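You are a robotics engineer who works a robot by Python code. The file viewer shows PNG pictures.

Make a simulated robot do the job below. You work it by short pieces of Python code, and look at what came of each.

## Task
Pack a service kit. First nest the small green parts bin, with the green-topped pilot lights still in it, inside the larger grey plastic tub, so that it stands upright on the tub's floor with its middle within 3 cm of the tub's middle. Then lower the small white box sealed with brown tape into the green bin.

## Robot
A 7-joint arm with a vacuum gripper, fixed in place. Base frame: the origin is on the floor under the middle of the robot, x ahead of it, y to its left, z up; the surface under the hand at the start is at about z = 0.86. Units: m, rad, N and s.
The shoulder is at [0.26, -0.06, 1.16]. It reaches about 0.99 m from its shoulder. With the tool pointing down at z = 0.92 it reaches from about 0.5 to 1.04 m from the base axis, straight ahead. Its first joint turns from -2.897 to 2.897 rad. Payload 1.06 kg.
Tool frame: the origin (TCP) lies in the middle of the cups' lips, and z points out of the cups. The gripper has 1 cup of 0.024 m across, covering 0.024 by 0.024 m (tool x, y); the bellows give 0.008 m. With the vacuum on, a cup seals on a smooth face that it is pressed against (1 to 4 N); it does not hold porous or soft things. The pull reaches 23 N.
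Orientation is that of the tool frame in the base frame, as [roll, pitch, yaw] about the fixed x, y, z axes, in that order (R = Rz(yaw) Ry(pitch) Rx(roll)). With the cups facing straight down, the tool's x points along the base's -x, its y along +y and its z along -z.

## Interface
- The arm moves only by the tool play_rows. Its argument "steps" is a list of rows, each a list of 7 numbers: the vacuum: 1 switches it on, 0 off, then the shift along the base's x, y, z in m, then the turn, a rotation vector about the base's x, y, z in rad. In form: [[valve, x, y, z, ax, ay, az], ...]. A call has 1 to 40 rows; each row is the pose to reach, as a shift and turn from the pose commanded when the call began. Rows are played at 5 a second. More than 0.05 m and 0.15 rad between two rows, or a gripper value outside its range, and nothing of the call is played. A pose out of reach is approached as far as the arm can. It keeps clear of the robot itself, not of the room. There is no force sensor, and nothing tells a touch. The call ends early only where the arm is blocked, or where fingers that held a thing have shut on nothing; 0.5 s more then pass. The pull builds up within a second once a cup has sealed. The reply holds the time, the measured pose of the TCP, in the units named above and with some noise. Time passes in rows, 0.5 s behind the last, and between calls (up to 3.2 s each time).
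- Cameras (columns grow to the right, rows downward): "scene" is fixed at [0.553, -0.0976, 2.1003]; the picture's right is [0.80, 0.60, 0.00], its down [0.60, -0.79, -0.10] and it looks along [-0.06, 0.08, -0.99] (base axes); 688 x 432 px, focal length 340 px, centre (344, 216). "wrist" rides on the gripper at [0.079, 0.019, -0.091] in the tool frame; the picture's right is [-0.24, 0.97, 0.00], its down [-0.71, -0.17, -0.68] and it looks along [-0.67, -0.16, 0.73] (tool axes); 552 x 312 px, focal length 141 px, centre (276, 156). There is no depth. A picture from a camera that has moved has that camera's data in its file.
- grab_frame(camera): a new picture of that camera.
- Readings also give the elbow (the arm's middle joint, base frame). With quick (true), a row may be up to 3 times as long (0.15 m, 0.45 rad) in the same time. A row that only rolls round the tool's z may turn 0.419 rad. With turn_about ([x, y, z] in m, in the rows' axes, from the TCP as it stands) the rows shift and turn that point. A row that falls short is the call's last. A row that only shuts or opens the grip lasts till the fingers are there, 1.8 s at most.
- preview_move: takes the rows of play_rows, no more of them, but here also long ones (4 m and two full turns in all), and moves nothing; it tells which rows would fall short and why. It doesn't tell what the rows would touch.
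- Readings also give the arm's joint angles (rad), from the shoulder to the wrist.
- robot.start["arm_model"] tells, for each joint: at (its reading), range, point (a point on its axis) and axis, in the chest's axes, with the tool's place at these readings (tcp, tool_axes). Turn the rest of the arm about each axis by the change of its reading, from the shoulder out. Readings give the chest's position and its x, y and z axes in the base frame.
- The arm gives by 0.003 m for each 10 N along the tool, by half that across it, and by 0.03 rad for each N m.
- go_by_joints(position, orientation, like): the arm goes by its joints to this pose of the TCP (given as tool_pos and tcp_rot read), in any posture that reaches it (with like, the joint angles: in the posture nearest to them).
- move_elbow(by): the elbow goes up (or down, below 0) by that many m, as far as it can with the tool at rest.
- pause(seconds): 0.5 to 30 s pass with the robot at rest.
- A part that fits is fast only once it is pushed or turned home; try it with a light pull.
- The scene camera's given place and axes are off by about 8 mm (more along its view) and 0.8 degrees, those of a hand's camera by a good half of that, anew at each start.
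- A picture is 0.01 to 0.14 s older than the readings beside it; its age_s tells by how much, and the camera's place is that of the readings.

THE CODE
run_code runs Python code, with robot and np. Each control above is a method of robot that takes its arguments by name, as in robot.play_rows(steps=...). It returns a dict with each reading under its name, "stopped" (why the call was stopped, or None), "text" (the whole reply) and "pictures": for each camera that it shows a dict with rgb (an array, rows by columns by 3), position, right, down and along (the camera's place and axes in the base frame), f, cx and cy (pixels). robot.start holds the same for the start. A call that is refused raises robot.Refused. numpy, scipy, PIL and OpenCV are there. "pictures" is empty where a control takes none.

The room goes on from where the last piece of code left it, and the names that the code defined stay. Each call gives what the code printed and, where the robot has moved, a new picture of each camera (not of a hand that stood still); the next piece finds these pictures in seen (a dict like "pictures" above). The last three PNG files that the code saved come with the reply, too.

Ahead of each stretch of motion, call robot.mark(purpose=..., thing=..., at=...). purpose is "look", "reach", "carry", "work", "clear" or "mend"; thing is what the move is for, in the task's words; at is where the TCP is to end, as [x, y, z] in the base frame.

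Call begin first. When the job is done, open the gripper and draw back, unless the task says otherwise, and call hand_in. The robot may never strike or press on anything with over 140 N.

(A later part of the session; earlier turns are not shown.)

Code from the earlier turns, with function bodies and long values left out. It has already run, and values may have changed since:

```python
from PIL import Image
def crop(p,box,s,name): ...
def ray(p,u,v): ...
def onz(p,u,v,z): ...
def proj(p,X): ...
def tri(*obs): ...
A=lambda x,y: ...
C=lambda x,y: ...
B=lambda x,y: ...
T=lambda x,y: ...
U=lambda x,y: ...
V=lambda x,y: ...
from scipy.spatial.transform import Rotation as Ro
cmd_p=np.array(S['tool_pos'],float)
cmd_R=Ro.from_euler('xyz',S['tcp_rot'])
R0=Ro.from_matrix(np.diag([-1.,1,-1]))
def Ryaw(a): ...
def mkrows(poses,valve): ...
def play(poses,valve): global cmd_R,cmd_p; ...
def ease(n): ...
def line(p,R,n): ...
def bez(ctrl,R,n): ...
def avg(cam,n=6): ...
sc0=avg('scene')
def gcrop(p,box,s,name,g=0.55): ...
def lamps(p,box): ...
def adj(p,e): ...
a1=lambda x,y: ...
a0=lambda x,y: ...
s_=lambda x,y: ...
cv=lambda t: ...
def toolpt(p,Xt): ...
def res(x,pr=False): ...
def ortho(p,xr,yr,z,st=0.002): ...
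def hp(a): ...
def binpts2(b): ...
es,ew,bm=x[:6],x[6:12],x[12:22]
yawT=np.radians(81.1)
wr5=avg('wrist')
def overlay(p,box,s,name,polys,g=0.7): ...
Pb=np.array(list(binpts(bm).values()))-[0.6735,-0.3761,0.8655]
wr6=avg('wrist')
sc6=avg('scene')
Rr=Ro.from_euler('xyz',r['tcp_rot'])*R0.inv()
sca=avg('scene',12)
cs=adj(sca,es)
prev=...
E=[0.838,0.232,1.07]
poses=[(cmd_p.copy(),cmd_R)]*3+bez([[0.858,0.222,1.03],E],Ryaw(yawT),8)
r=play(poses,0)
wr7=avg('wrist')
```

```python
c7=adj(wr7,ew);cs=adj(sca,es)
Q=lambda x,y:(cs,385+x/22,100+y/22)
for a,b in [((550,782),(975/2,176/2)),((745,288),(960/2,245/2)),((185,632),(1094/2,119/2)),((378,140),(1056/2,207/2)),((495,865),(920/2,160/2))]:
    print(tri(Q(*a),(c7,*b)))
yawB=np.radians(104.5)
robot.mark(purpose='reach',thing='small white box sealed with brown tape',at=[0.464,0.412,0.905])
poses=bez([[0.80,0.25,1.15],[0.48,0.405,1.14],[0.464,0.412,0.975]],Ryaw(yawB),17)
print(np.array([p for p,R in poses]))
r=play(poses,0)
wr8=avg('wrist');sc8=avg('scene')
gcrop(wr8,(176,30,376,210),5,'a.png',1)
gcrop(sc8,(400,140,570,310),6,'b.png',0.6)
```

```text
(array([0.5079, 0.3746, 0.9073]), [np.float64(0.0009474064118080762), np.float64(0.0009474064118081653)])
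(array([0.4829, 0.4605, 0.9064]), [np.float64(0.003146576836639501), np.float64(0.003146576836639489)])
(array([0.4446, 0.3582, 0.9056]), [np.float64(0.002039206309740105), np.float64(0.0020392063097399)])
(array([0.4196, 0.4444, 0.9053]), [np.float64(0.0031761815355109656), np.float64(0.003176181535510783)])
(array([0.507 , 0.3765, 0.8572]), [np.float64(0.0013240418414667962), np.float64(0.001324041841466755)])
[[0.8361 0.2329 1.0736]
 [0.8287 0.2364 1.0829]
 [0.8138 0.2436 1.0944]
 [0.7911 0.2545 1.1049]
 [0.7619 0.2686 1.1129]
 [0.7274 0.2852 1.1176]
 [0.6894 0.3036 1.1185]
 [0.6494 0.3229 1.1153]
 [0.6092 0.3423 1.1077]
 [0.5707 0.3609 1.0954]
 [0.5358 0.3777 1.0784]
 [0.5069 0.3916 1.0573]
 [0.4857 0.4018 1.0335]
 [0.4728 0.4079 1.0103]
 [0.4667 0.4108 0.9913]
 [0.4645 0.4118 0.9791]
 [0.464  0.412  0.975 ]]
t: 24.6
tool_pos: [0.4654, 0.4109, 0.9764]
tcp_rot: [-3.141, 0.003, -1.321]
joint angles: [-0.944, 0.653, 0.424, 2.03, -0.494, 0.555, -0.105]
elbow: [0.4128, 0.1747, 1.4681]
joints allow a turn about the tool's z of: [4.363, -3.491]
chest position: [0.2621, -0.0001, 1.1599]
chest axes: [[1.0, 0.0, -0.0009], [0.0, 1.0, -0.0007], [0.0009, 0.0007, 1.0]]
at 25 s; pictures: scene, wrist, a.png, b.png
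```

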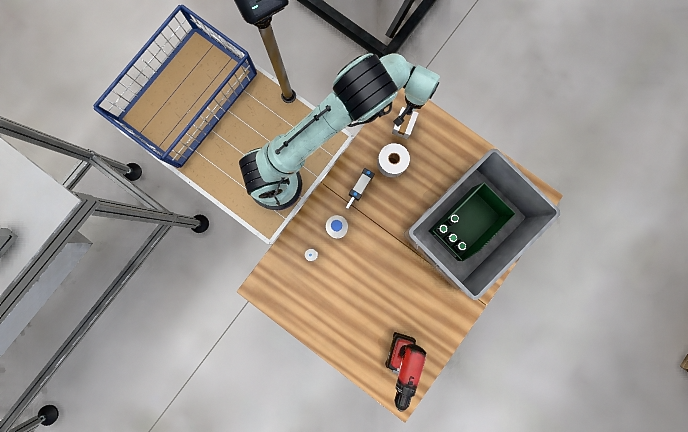

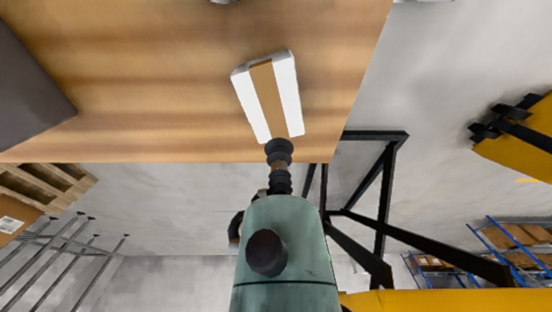

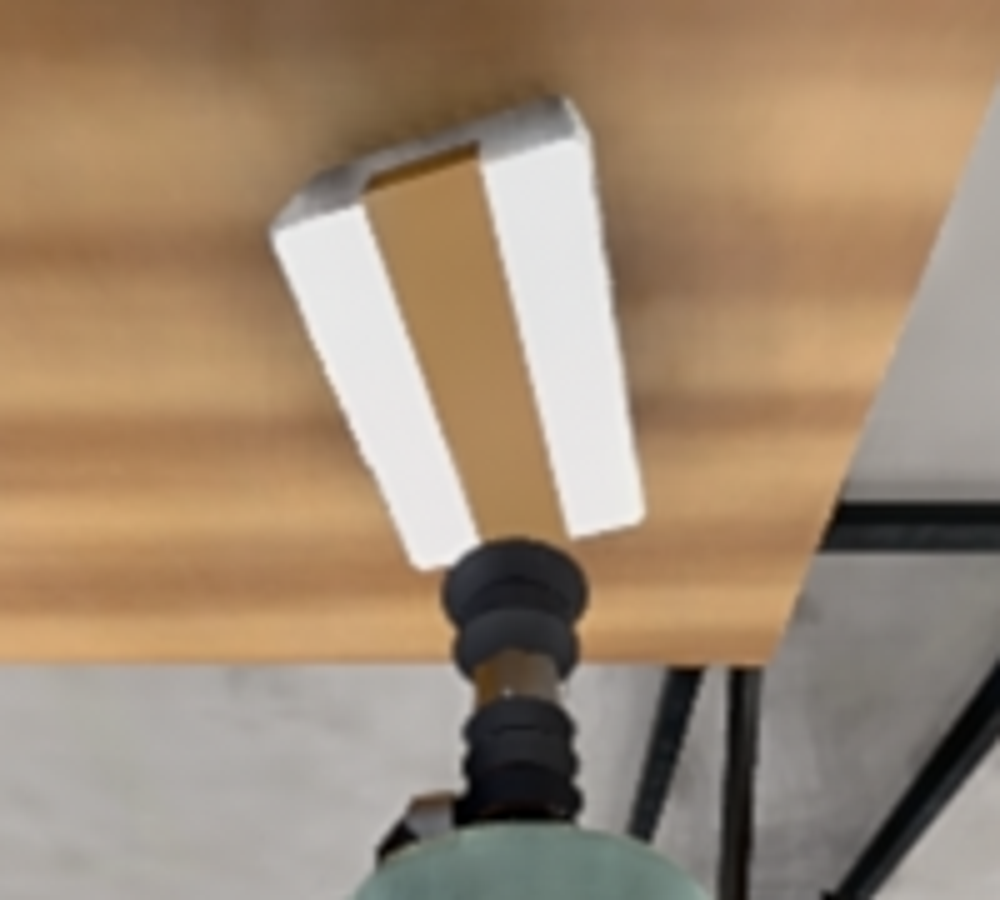

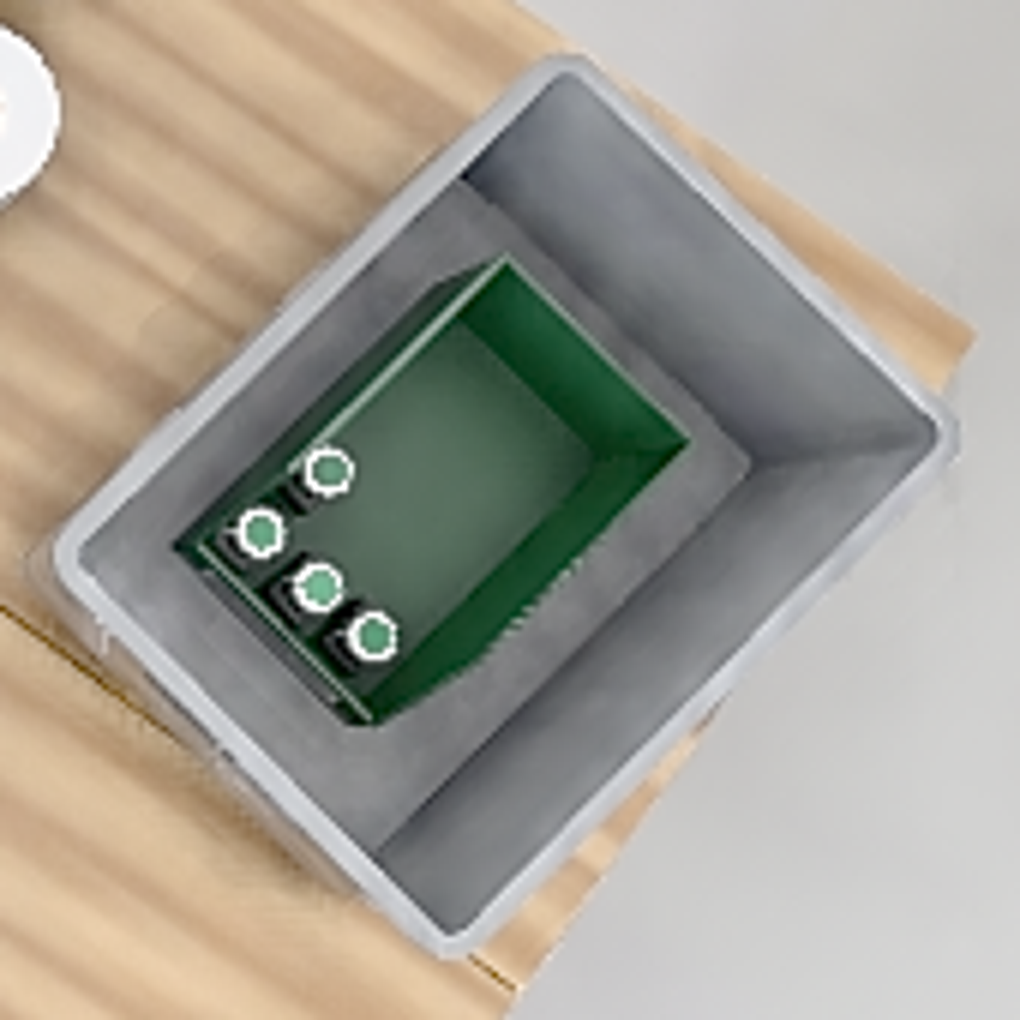

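```python
c8=adj(wr8,ew);W8=lambda x,y:(c8,176+x/5,30+y/5)
PP=[]
for a,b,c in [((550,782),(975/2,176/2),(270,234)),((745,288),(960/2,245/2),(418,574)),((185,632),(1094/2,119/2),(590,132)),((378,140),(1056/2,207/2),(647,522))]:
    t=tri(Q(*a),(c7,*b),W8(*c));print(t,tri((c7,*b),W8(*c))[0]);PP.append(onz(*W8(*c),0.906))
PP=np.array(PP);print(PP,PP.mean(0));d=PP[1]+PP[3]-PP[0]-PP[2];print(np.degrees(np.arctan2(d[1],d[0])),np.linalg.norm(d)/2,np.linalg.norm(PP[0]-PP[2]))
Z=lambda x,y,z:onz(cs,400+x/6,140+y/6,z)
tc=np.array([Z(*a,1.04) for a in [(566,68),(942,433),(452,938),(73,556)]]);print('tub',tc,tc.mean(0))
bc=np.array([Z(505,253,.976),Z(693,441,.976),Z(376,724,.921),Z(195,540,.921)]);print('bin',bc,bc.mean(0))
print('wrist bin',[onz(c7,u/2,v/2,z) for u,v,z in [(639,321,.976),(490,346,.976),(366,50,.921),(381,169,.976),(629,96,.976)]])
print('lamps',[onz(c7,*c,.927) for c,a in lamps(wr7,(180,0,330,100))])
```

```text
(array([0.5104, 0.3729, 0.9106]), [np.float64(0.0024543978219510494), np.float64(0.0016152907257730642), np.float64(0.0020456673722186874)]) [0.512  0.3719 0.9108]
(array([0.486 , 0.4584, 0.91  ]), [np.float64(0.0034535076278397595), np.float64(0.004286939440407843), np.float64(0.002954867343700233)]) [0.4879 0.4548 0.9117]
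(array([0.4477, 0.3565, 0.9078]), [np.float64(0.0035369555690806433), np.float64(0.0020599753960685286), np.float64(0.002821835136033518)]) [0.45   0.3545 0.9088]
(array([0.4224, 0.4434, 0.9067]), [np.float64(0.0035587801231869633), np.float64(0.003926769074978356), np.float64(0.0032783070615523117)]) [0.4264 0.4382 0.9103]
[[0.5138 0.3742 0.906 ]
 [0.4894 0.463  0.906 ]
 [0.4502 0.3561 0.906 ]
 [0.4256 0.4439 0.906 ]] [0.4698 0.4093 0.906 ]
105.52937732442666 0.09164536218665292 0.06614819748817133
tub [[0.7599 0.4457 1.04  ]
 [1.0306 0.4045 1.04  ]
 [0.9745 0.034  1.04  ]
 [0.7032 0.0748 1.04  ]] [0.8671 0.2398 1.04  ]
bin [[0.8057 0.37   0.976 ]
 [0.9505 0.3464 0.976 ]
 [0.9165 0.1214 0.921 ]
 [0.771  0.1444 0.921 ]] [0.8609 0.2456 0.9485]
wrist bin [array([0.8085, 0.3638, 0.976 ]), array([0.9561, 0.3412, 0.976 ]), array([0.9198, 0.1165, 0.921 ]), array([0.9296, 0.1697, 0.976 ]), array([0.7817, 0.1926, 0.976 ])]
lamps [array([0.8027, 0.166 , 0.927 ]), array([0.8473, 0.1611, 0.927 ]), array([0.889 , 0.1571, 0.927 ]), array([0.813, 0.218, 0.927])]
at 25 s; pictures: none, as the robot has not moved
```

```python
G=[0.468,0.408,0.9055]
robot.mark(purpose='reach',thing='small white box sealed with brown tape',at=G)
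yawB=np.radians(105.5)
poses=bez([[0.468,0.408,0.95],G],Ryaw(yawB),6)
r=play(poses+poses[-1:]*2,[0]*5+[1]*3)
wr9=avg('wrist');gcrop(wr9,(156,50,396,250),4,'a.png',1)
```

```text
t: 26.3
tool_pos: [0.4689, 0.4071, 0.9078]
tcp_rot: [3.141, 0.0, -1.307]
joint angles: [-1.009, 0.777, 0.319, 2.037, -0.576, 0.415, -0.058]
elbow: [0.4187, 0.2165, 1.428]
joints allow a turn about the tool's z of: [4.363, -3.491]
chest position: [0.2619, -0.0005, 1.16]
chest axes: [[1.0, 0.0, -0.0008], [0.0, 1.0, -0.0003], [0.0008, 0.0003, 1.0]]
at 26 s; pictures: scene, wrist, a.png
```

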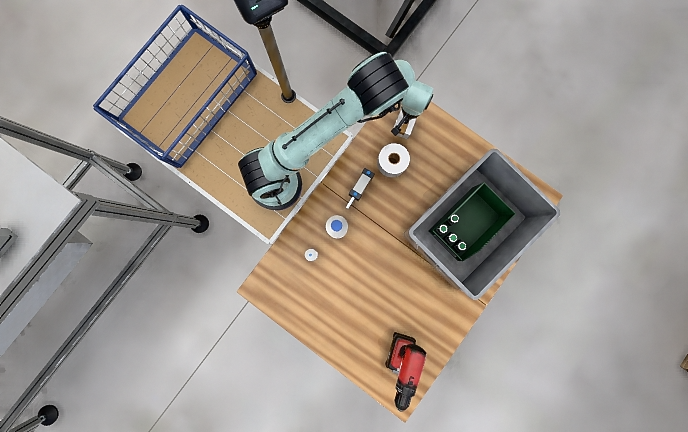

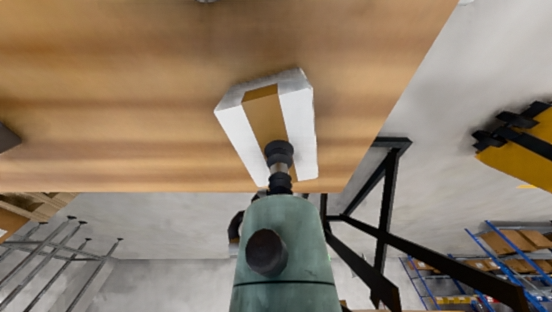

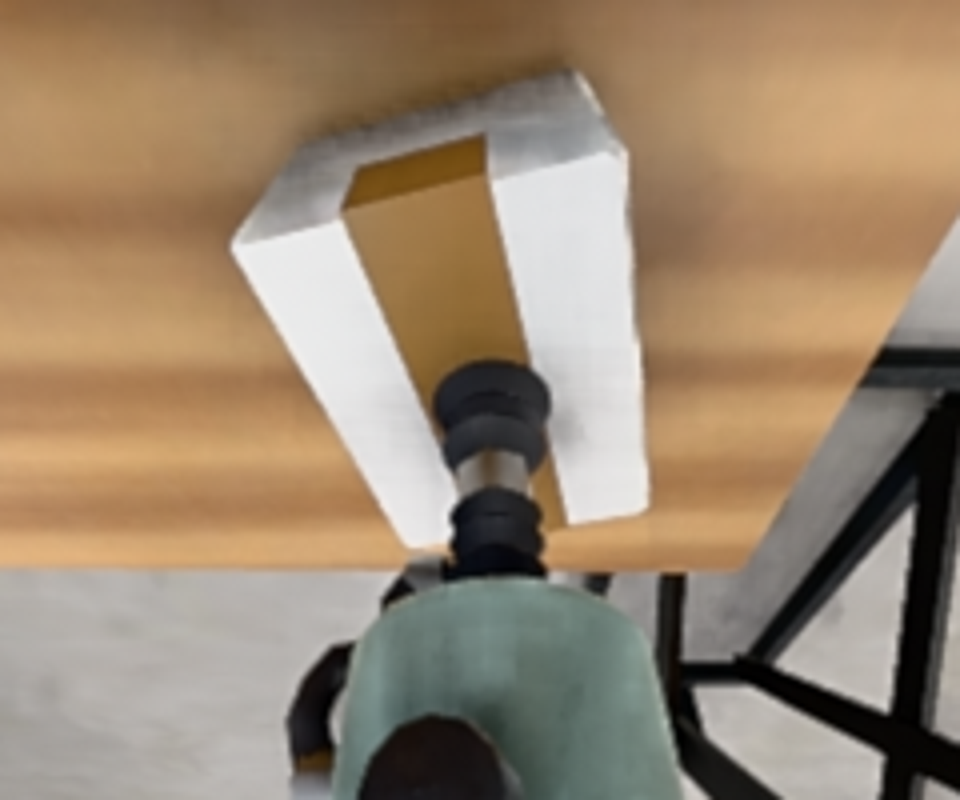

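```python
ex=np.array([np.cos(yawT),np.sin(yawT),0]);ey=np.array([-ex[1],ex[0],0])
binc=np.array([0.8645,0.241,0])
place=binc+0.043*ex-0.014*ey;print(place)
robot.mark(purpose='carry',thing='small white box sealed with brown tape',at=[float(place[0]),float(place[1]),0.915])
r=play(line([0.468,0.408,0.945],Ryaw(yawB),5),1)
wr10=avg('wrist');gcrop(wr10,(156,50,396,250),4,'a.png',1)
```

```text
[0.885  0.2813 0.    ]
t: 27.7
tool_pos: [0.4679, 0.4084, 0.9469]
tcp_rot: [3.139, 0.0, -1.307]
joint angles: [-0.963, 0.703, 0.386, 2.04, -0.531, 0.496, -0.096]
elbow: [0.415, 0.192, 1.4524]
joints allow a turn about the tool's z of: [4.363, -3.491]
chest position: [0.2619, -0.0005, 1.16]
chest axes: [[1.0, 0.0, -0.0008], [0.0, 1.0, -0.0004], [0.0008, 0.0004, 1.0]]
at 28 s; pictures: scene, wrist, a.png
```

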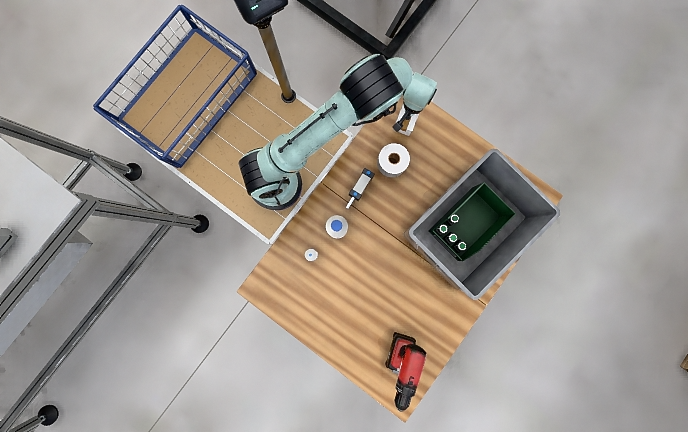

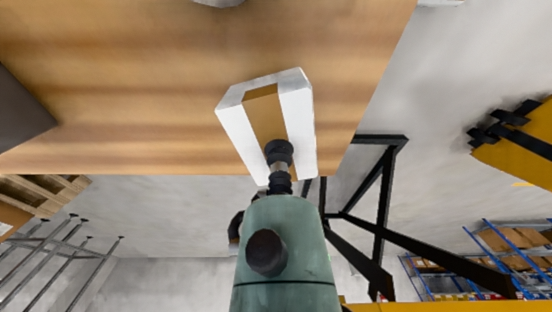

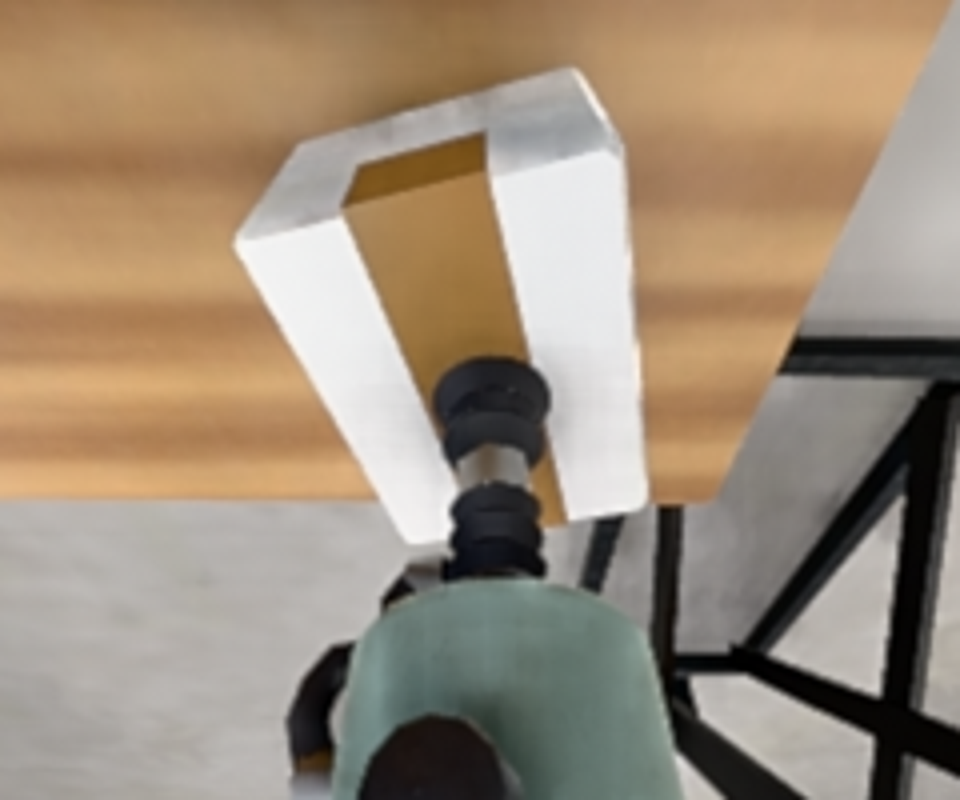

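```python
poses=bez([[0.468,0.408,1.16],[0.66,0.35,1.19],[place[0],place[1],1.21],[place[0],place[1],1.055]],Ryaw(yawT),22)
P=np.array([p for p,R in poses]);print(P)
assert P[(P[:,0]>0.66)&(P[:,0]<0.82),2].min()>1.125
r=play(poses,1)
wr11=avg('wrist');sc11=avg('scene');c11=adj(wr11,ew)
tp=np.array(r['tool_pos'])
bx=np.array([onz(c11,156+u/4,50+v/4,tp[2]+0.002) for u,v in [(235,243),(408,546),(648,508),(622,145)]]);print(bx,bx.mean(0))
f=bx.copy();f[:,2]=0.870
overlay(c11,(156,0,396,230),4,'a.png',[(bx,(0,0,255)),(f,(255,0,0))],0.6)
print('lamps',[onz(c11,*c,.927) for c,a in lamps(wr11,(180,0,400,120))])
```

```text
[[0.468  0.408  0.9482]
 [0.4683 0.4079 0.9576]
 [0.4693 0.4076 0.973 ]
 [0.4722 0.4067 0.994 ]
 [0.4786 0.4048 1.0197]
 [0.4903 0.4013 1.0485]
 [0.5091 0.3956 1.078 ]
 [0.5354 0.3876 1.1053]
 [0.5684 0.3776 1.1284]
 [0.6061 0.3662 1.1463]
 [0.6466 0.3539 1.1589]
 [0.6882 0.3412 1.1663]
 [0.7296 0.3286 1.1686]
 [0.7692 0.3166 1.1657]
 [0.8054 0.3056 1.1573]
 [0.8365 0.2961 1.1433]
 [0.8601 0.2889 1.1242]
 [0.8748 0.2844 1.1027]
 [0.8819 0.2823 1.0828]
 [0.8844 0.2815 1.0676]
 [0.8849 0.2813 1.0582]
 [0.885  0.2813 1.055 ]]
t: 32.3
tool_pos: [0.8868, 0.281, 1.0551]
tcp_rot: [-3.141, 0.006, -1.728]
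joint angles: [-0.372, 0.941, 0.436, 1.138, -0.382, 1.134, -0.607]
elbow: [0.5864, 0.0829, 1.3733]
joints allow a turn about the tool's z of: [4.014, -2.793]
chest position: [0.2623, -0.0007, 1.1599]
chest axes: [[1.0, 0.0, -0.0011], [0.0, 1.0, -0.0002], [0.0011, 0.0002, 1.0]]
[[0.9141 0.2305 1.0571]
 [0.9284 0.3202 1.0571]
 [0.864  0.329  1.0571]
 [0.8508 0.2401 1.0571]] [0.8893 0.28   1.0571]
lamps [array([0.8155, 0.2176, 0.927 ])]
at 32 s; pictures: scene, wrist, a.png
```

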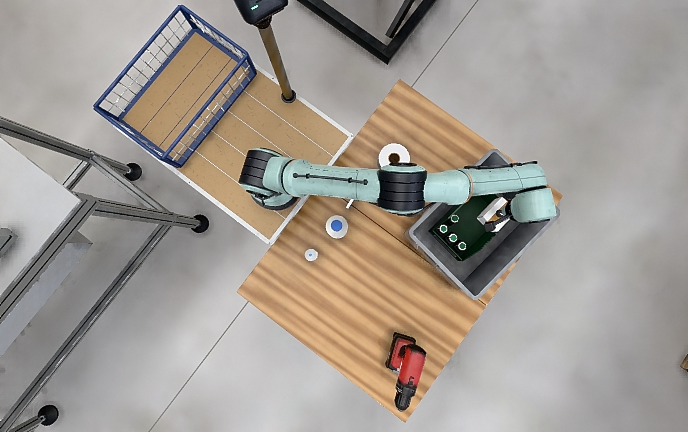

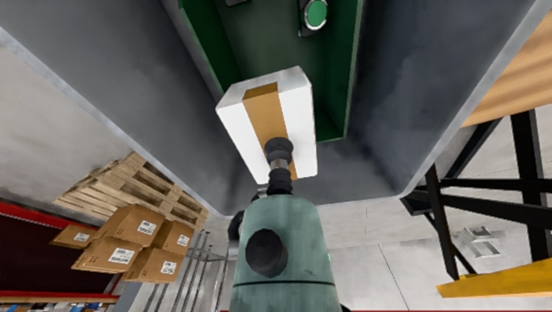

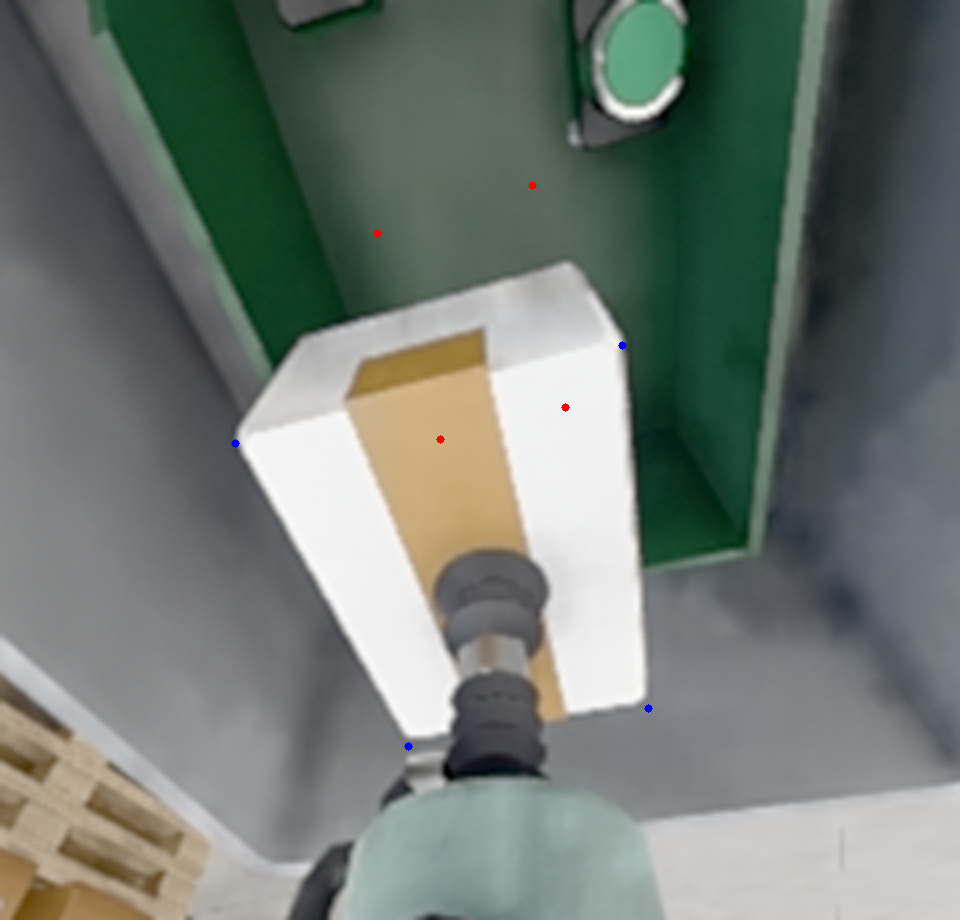

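```python
G=[float(place[0]),float(place[1]),0.9135]
robot.mark(purpose='carry',thing='small white box sealed with brown tape',at=G)
r=play(line(G,Ryaw(yawT),10),1)
wr12=avg('wrist');gcrop(wr12,(156,50,396,250),4,'a.png',0.8)
```

```text
t: 34.5
tool_pos: [0.8862, 0.2804, 0.9176]
tcp_rot: [3.141, 0.006, -1.727]
joint angles: [-0.396, 1.114, 0.379, 1.176, -0.424, 0.922, -0.581]
elbow: [0.6112, 0.1041, 1.3075]
joints allow a turn about the tool's z of: [4.189, -2.793]
chest position: [0.2612, -0.0001, 1.1593]
chest axes: [[1.0, 0.0, -0.0007], [0.0, 1.0, -0.0001], [0.0007, 0.0001, 1.0]]
at 35 s; pictures: scene, wrist, a.png
```

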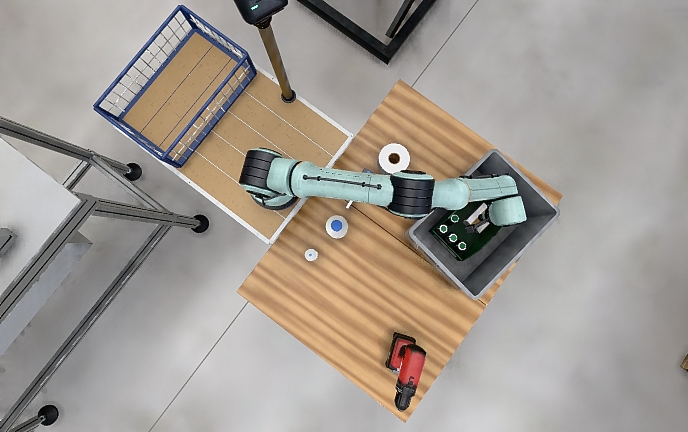

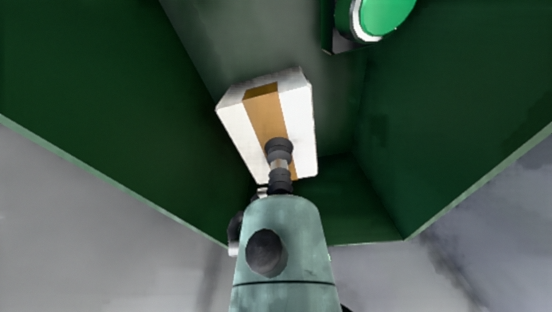

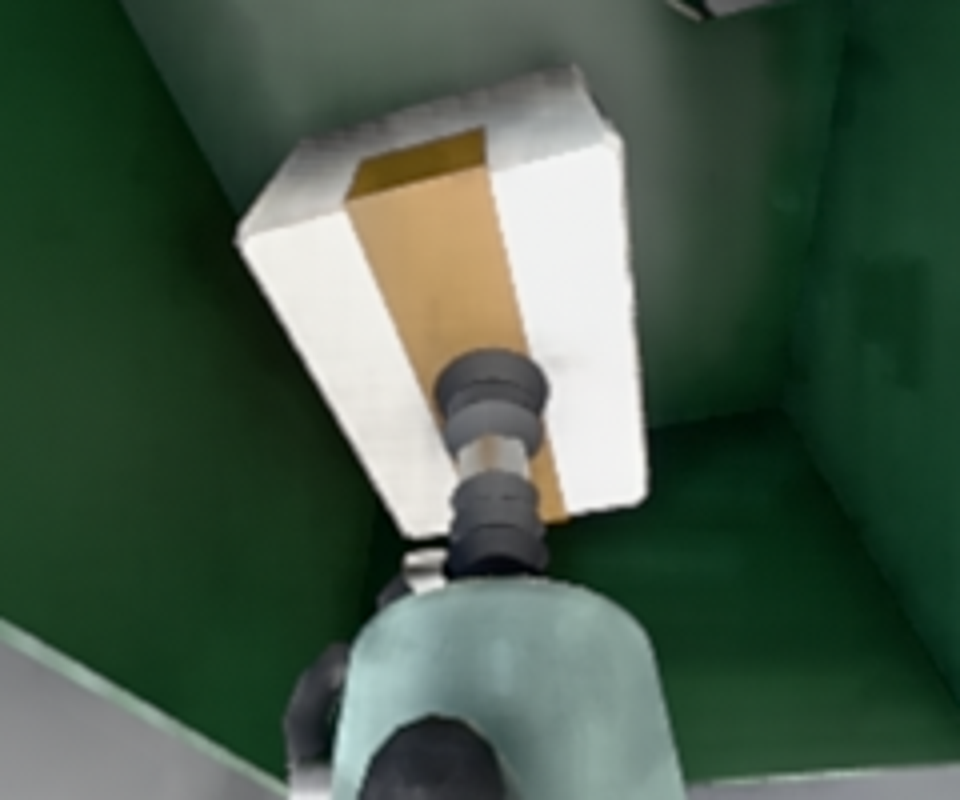

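```python
E=[0.855,0.235,1.16]
robot.mark(purpose='clear',thing='small white box sealed with brown tape',at=E)
poses=[(cmd_p.copy(),cmd_R)]*3+bez([[place[0],place[1],1.11],E],Ryaw(yawT),10)
r=play(poses,0)
wr13=avg('wrist');sc13=avg('scene')
gcrop(wr13,(130,0,400,200),4,'a.png',0.6);gcrop(sc13,(400,140,570,310),6,'b.png',0.6)
print(lamps(sc8,(430,200,480,260)));print(lamps(sc13,(430,200,480,260)))
d=np.abs(sc13['rgb']-sc0['rgb']).mean(-1);Image.fromarray(np.clip(d*4,0,255).astype(np.uint8)).resize((1376,864)).save('c.png')
```

```text
t: 38.0
tool_pos: [0.859, 0.2338, 1.16]
tcp_rot: [3.141, 0.006, -1.727]
joint angles: [-0.302, 0.721, 0.45, 1.258, -0.307, 1.223, -0.658]
elbow: [0.5409, 0.0479, 1.4472]
joints allow a turn about the tool's z of: [4.189, -2.793]
chest position: [0.2612, -0.0, 1.1598]
chest axes: [[1.0, 0.0001, -0.0012], [-0.0001, 1.0, -0.0003], [0.0012, 0.0003, 1.0]]
[(array([443.7222, 229.    ]), np.int32(18)), (array([453.6111, 238.0185]), np.int32(27)), (array([463.0294, 246.1471]), np.int32(17))]
[(array([443.7727, 228.9091]), np.int32(22)), (array([453.54, 237.9 ]), np.int32(25))]
at 38 s; pictures: scene, wrist, a.png, b.png, c.png
```

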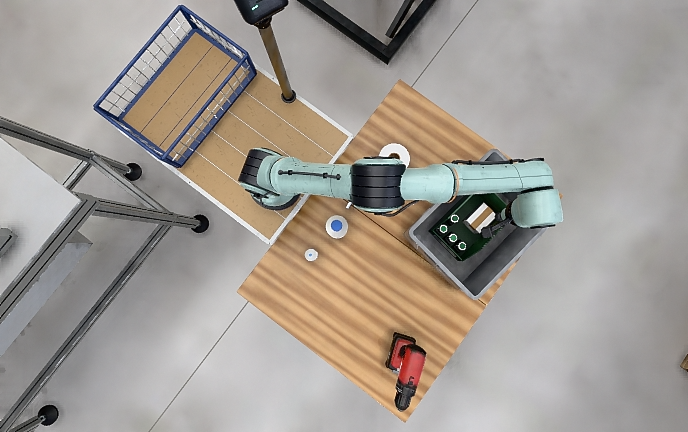

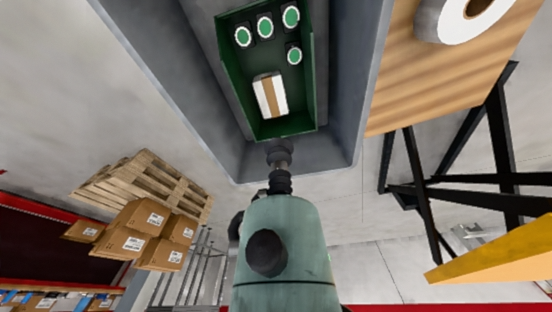

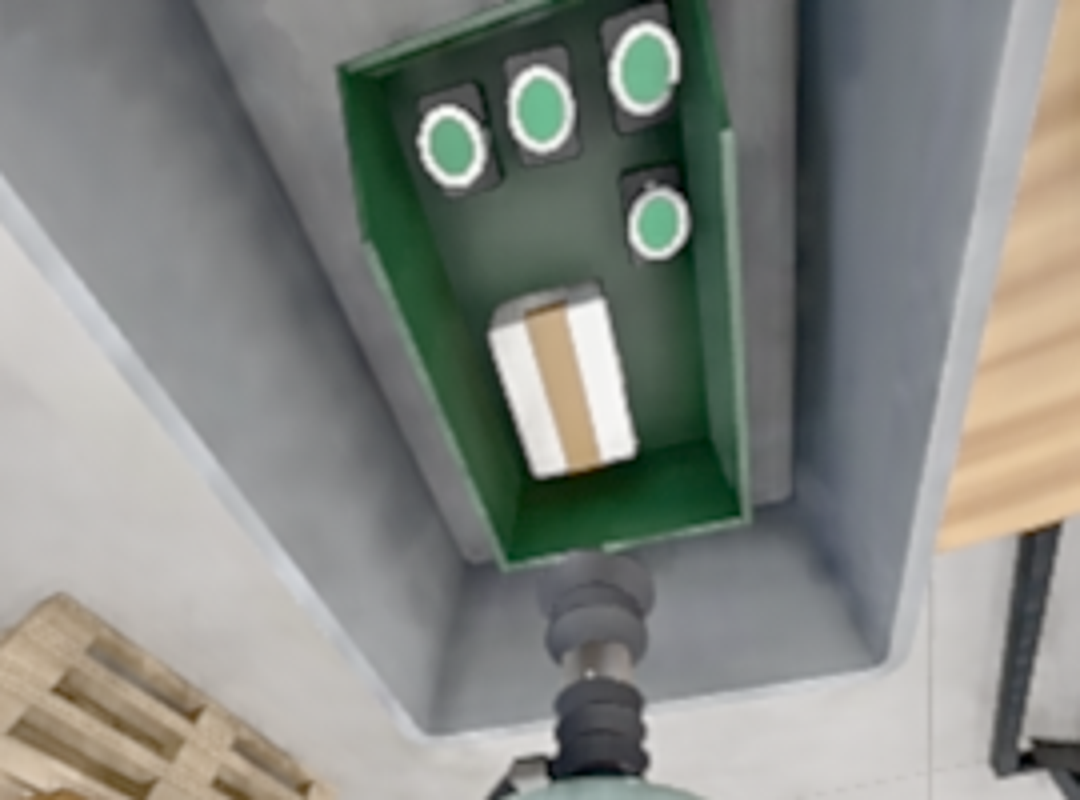

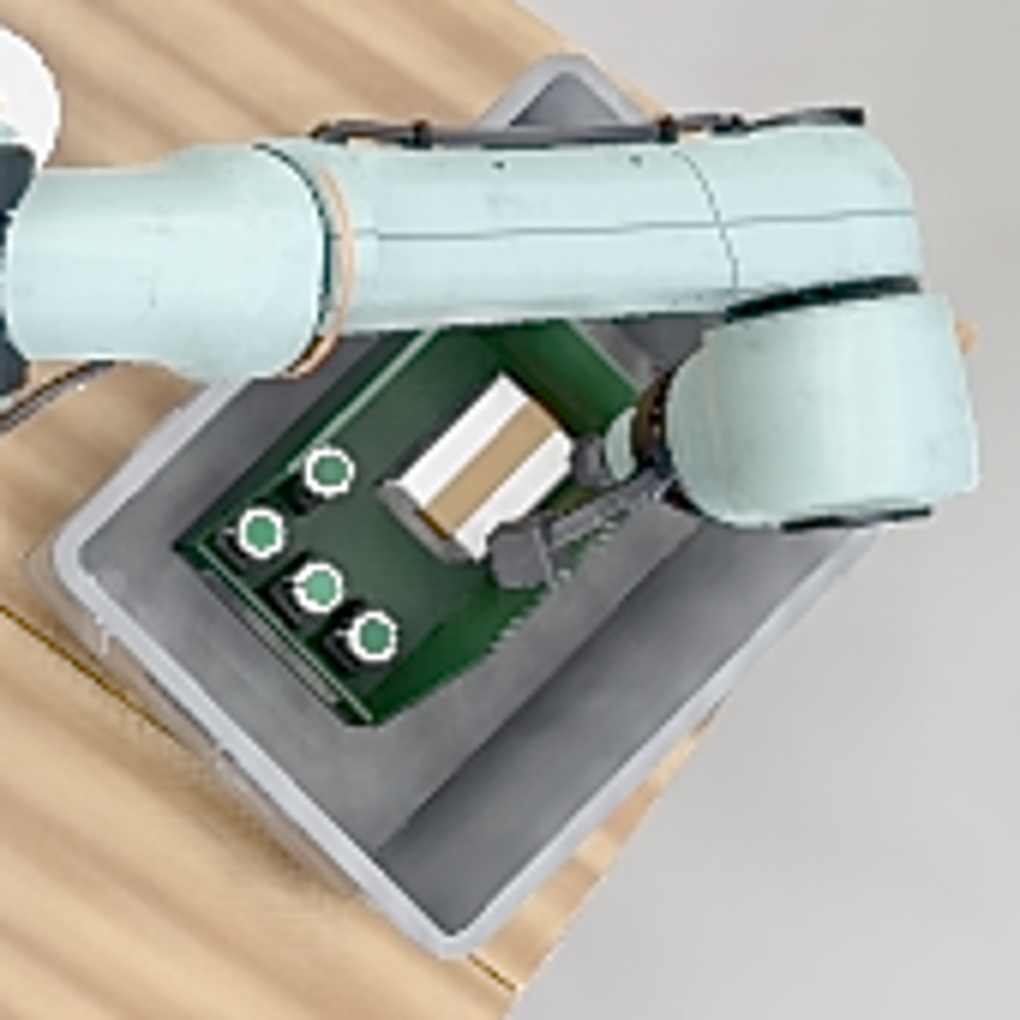

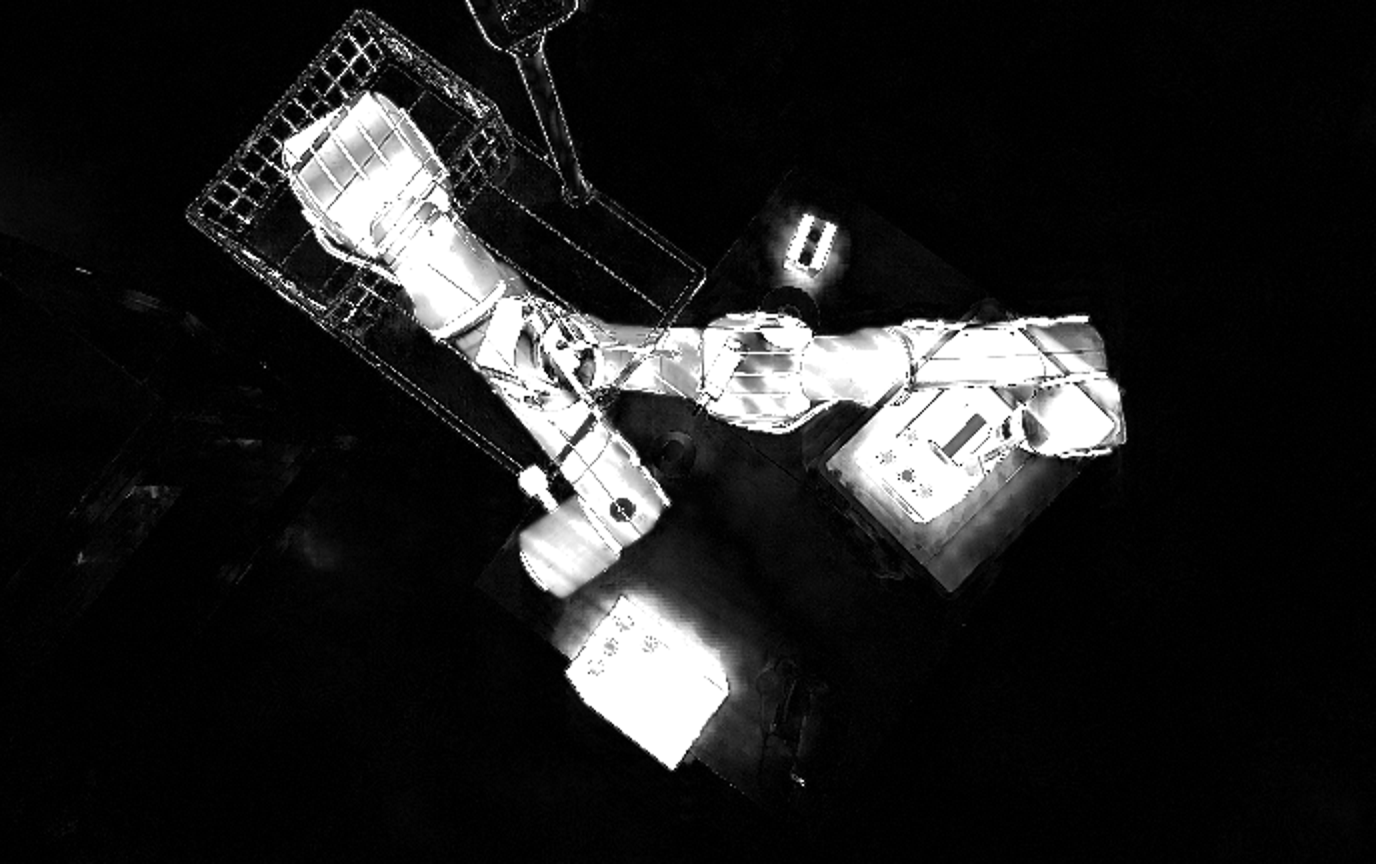

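Request:
hand_in()

```text
Handed in.
```

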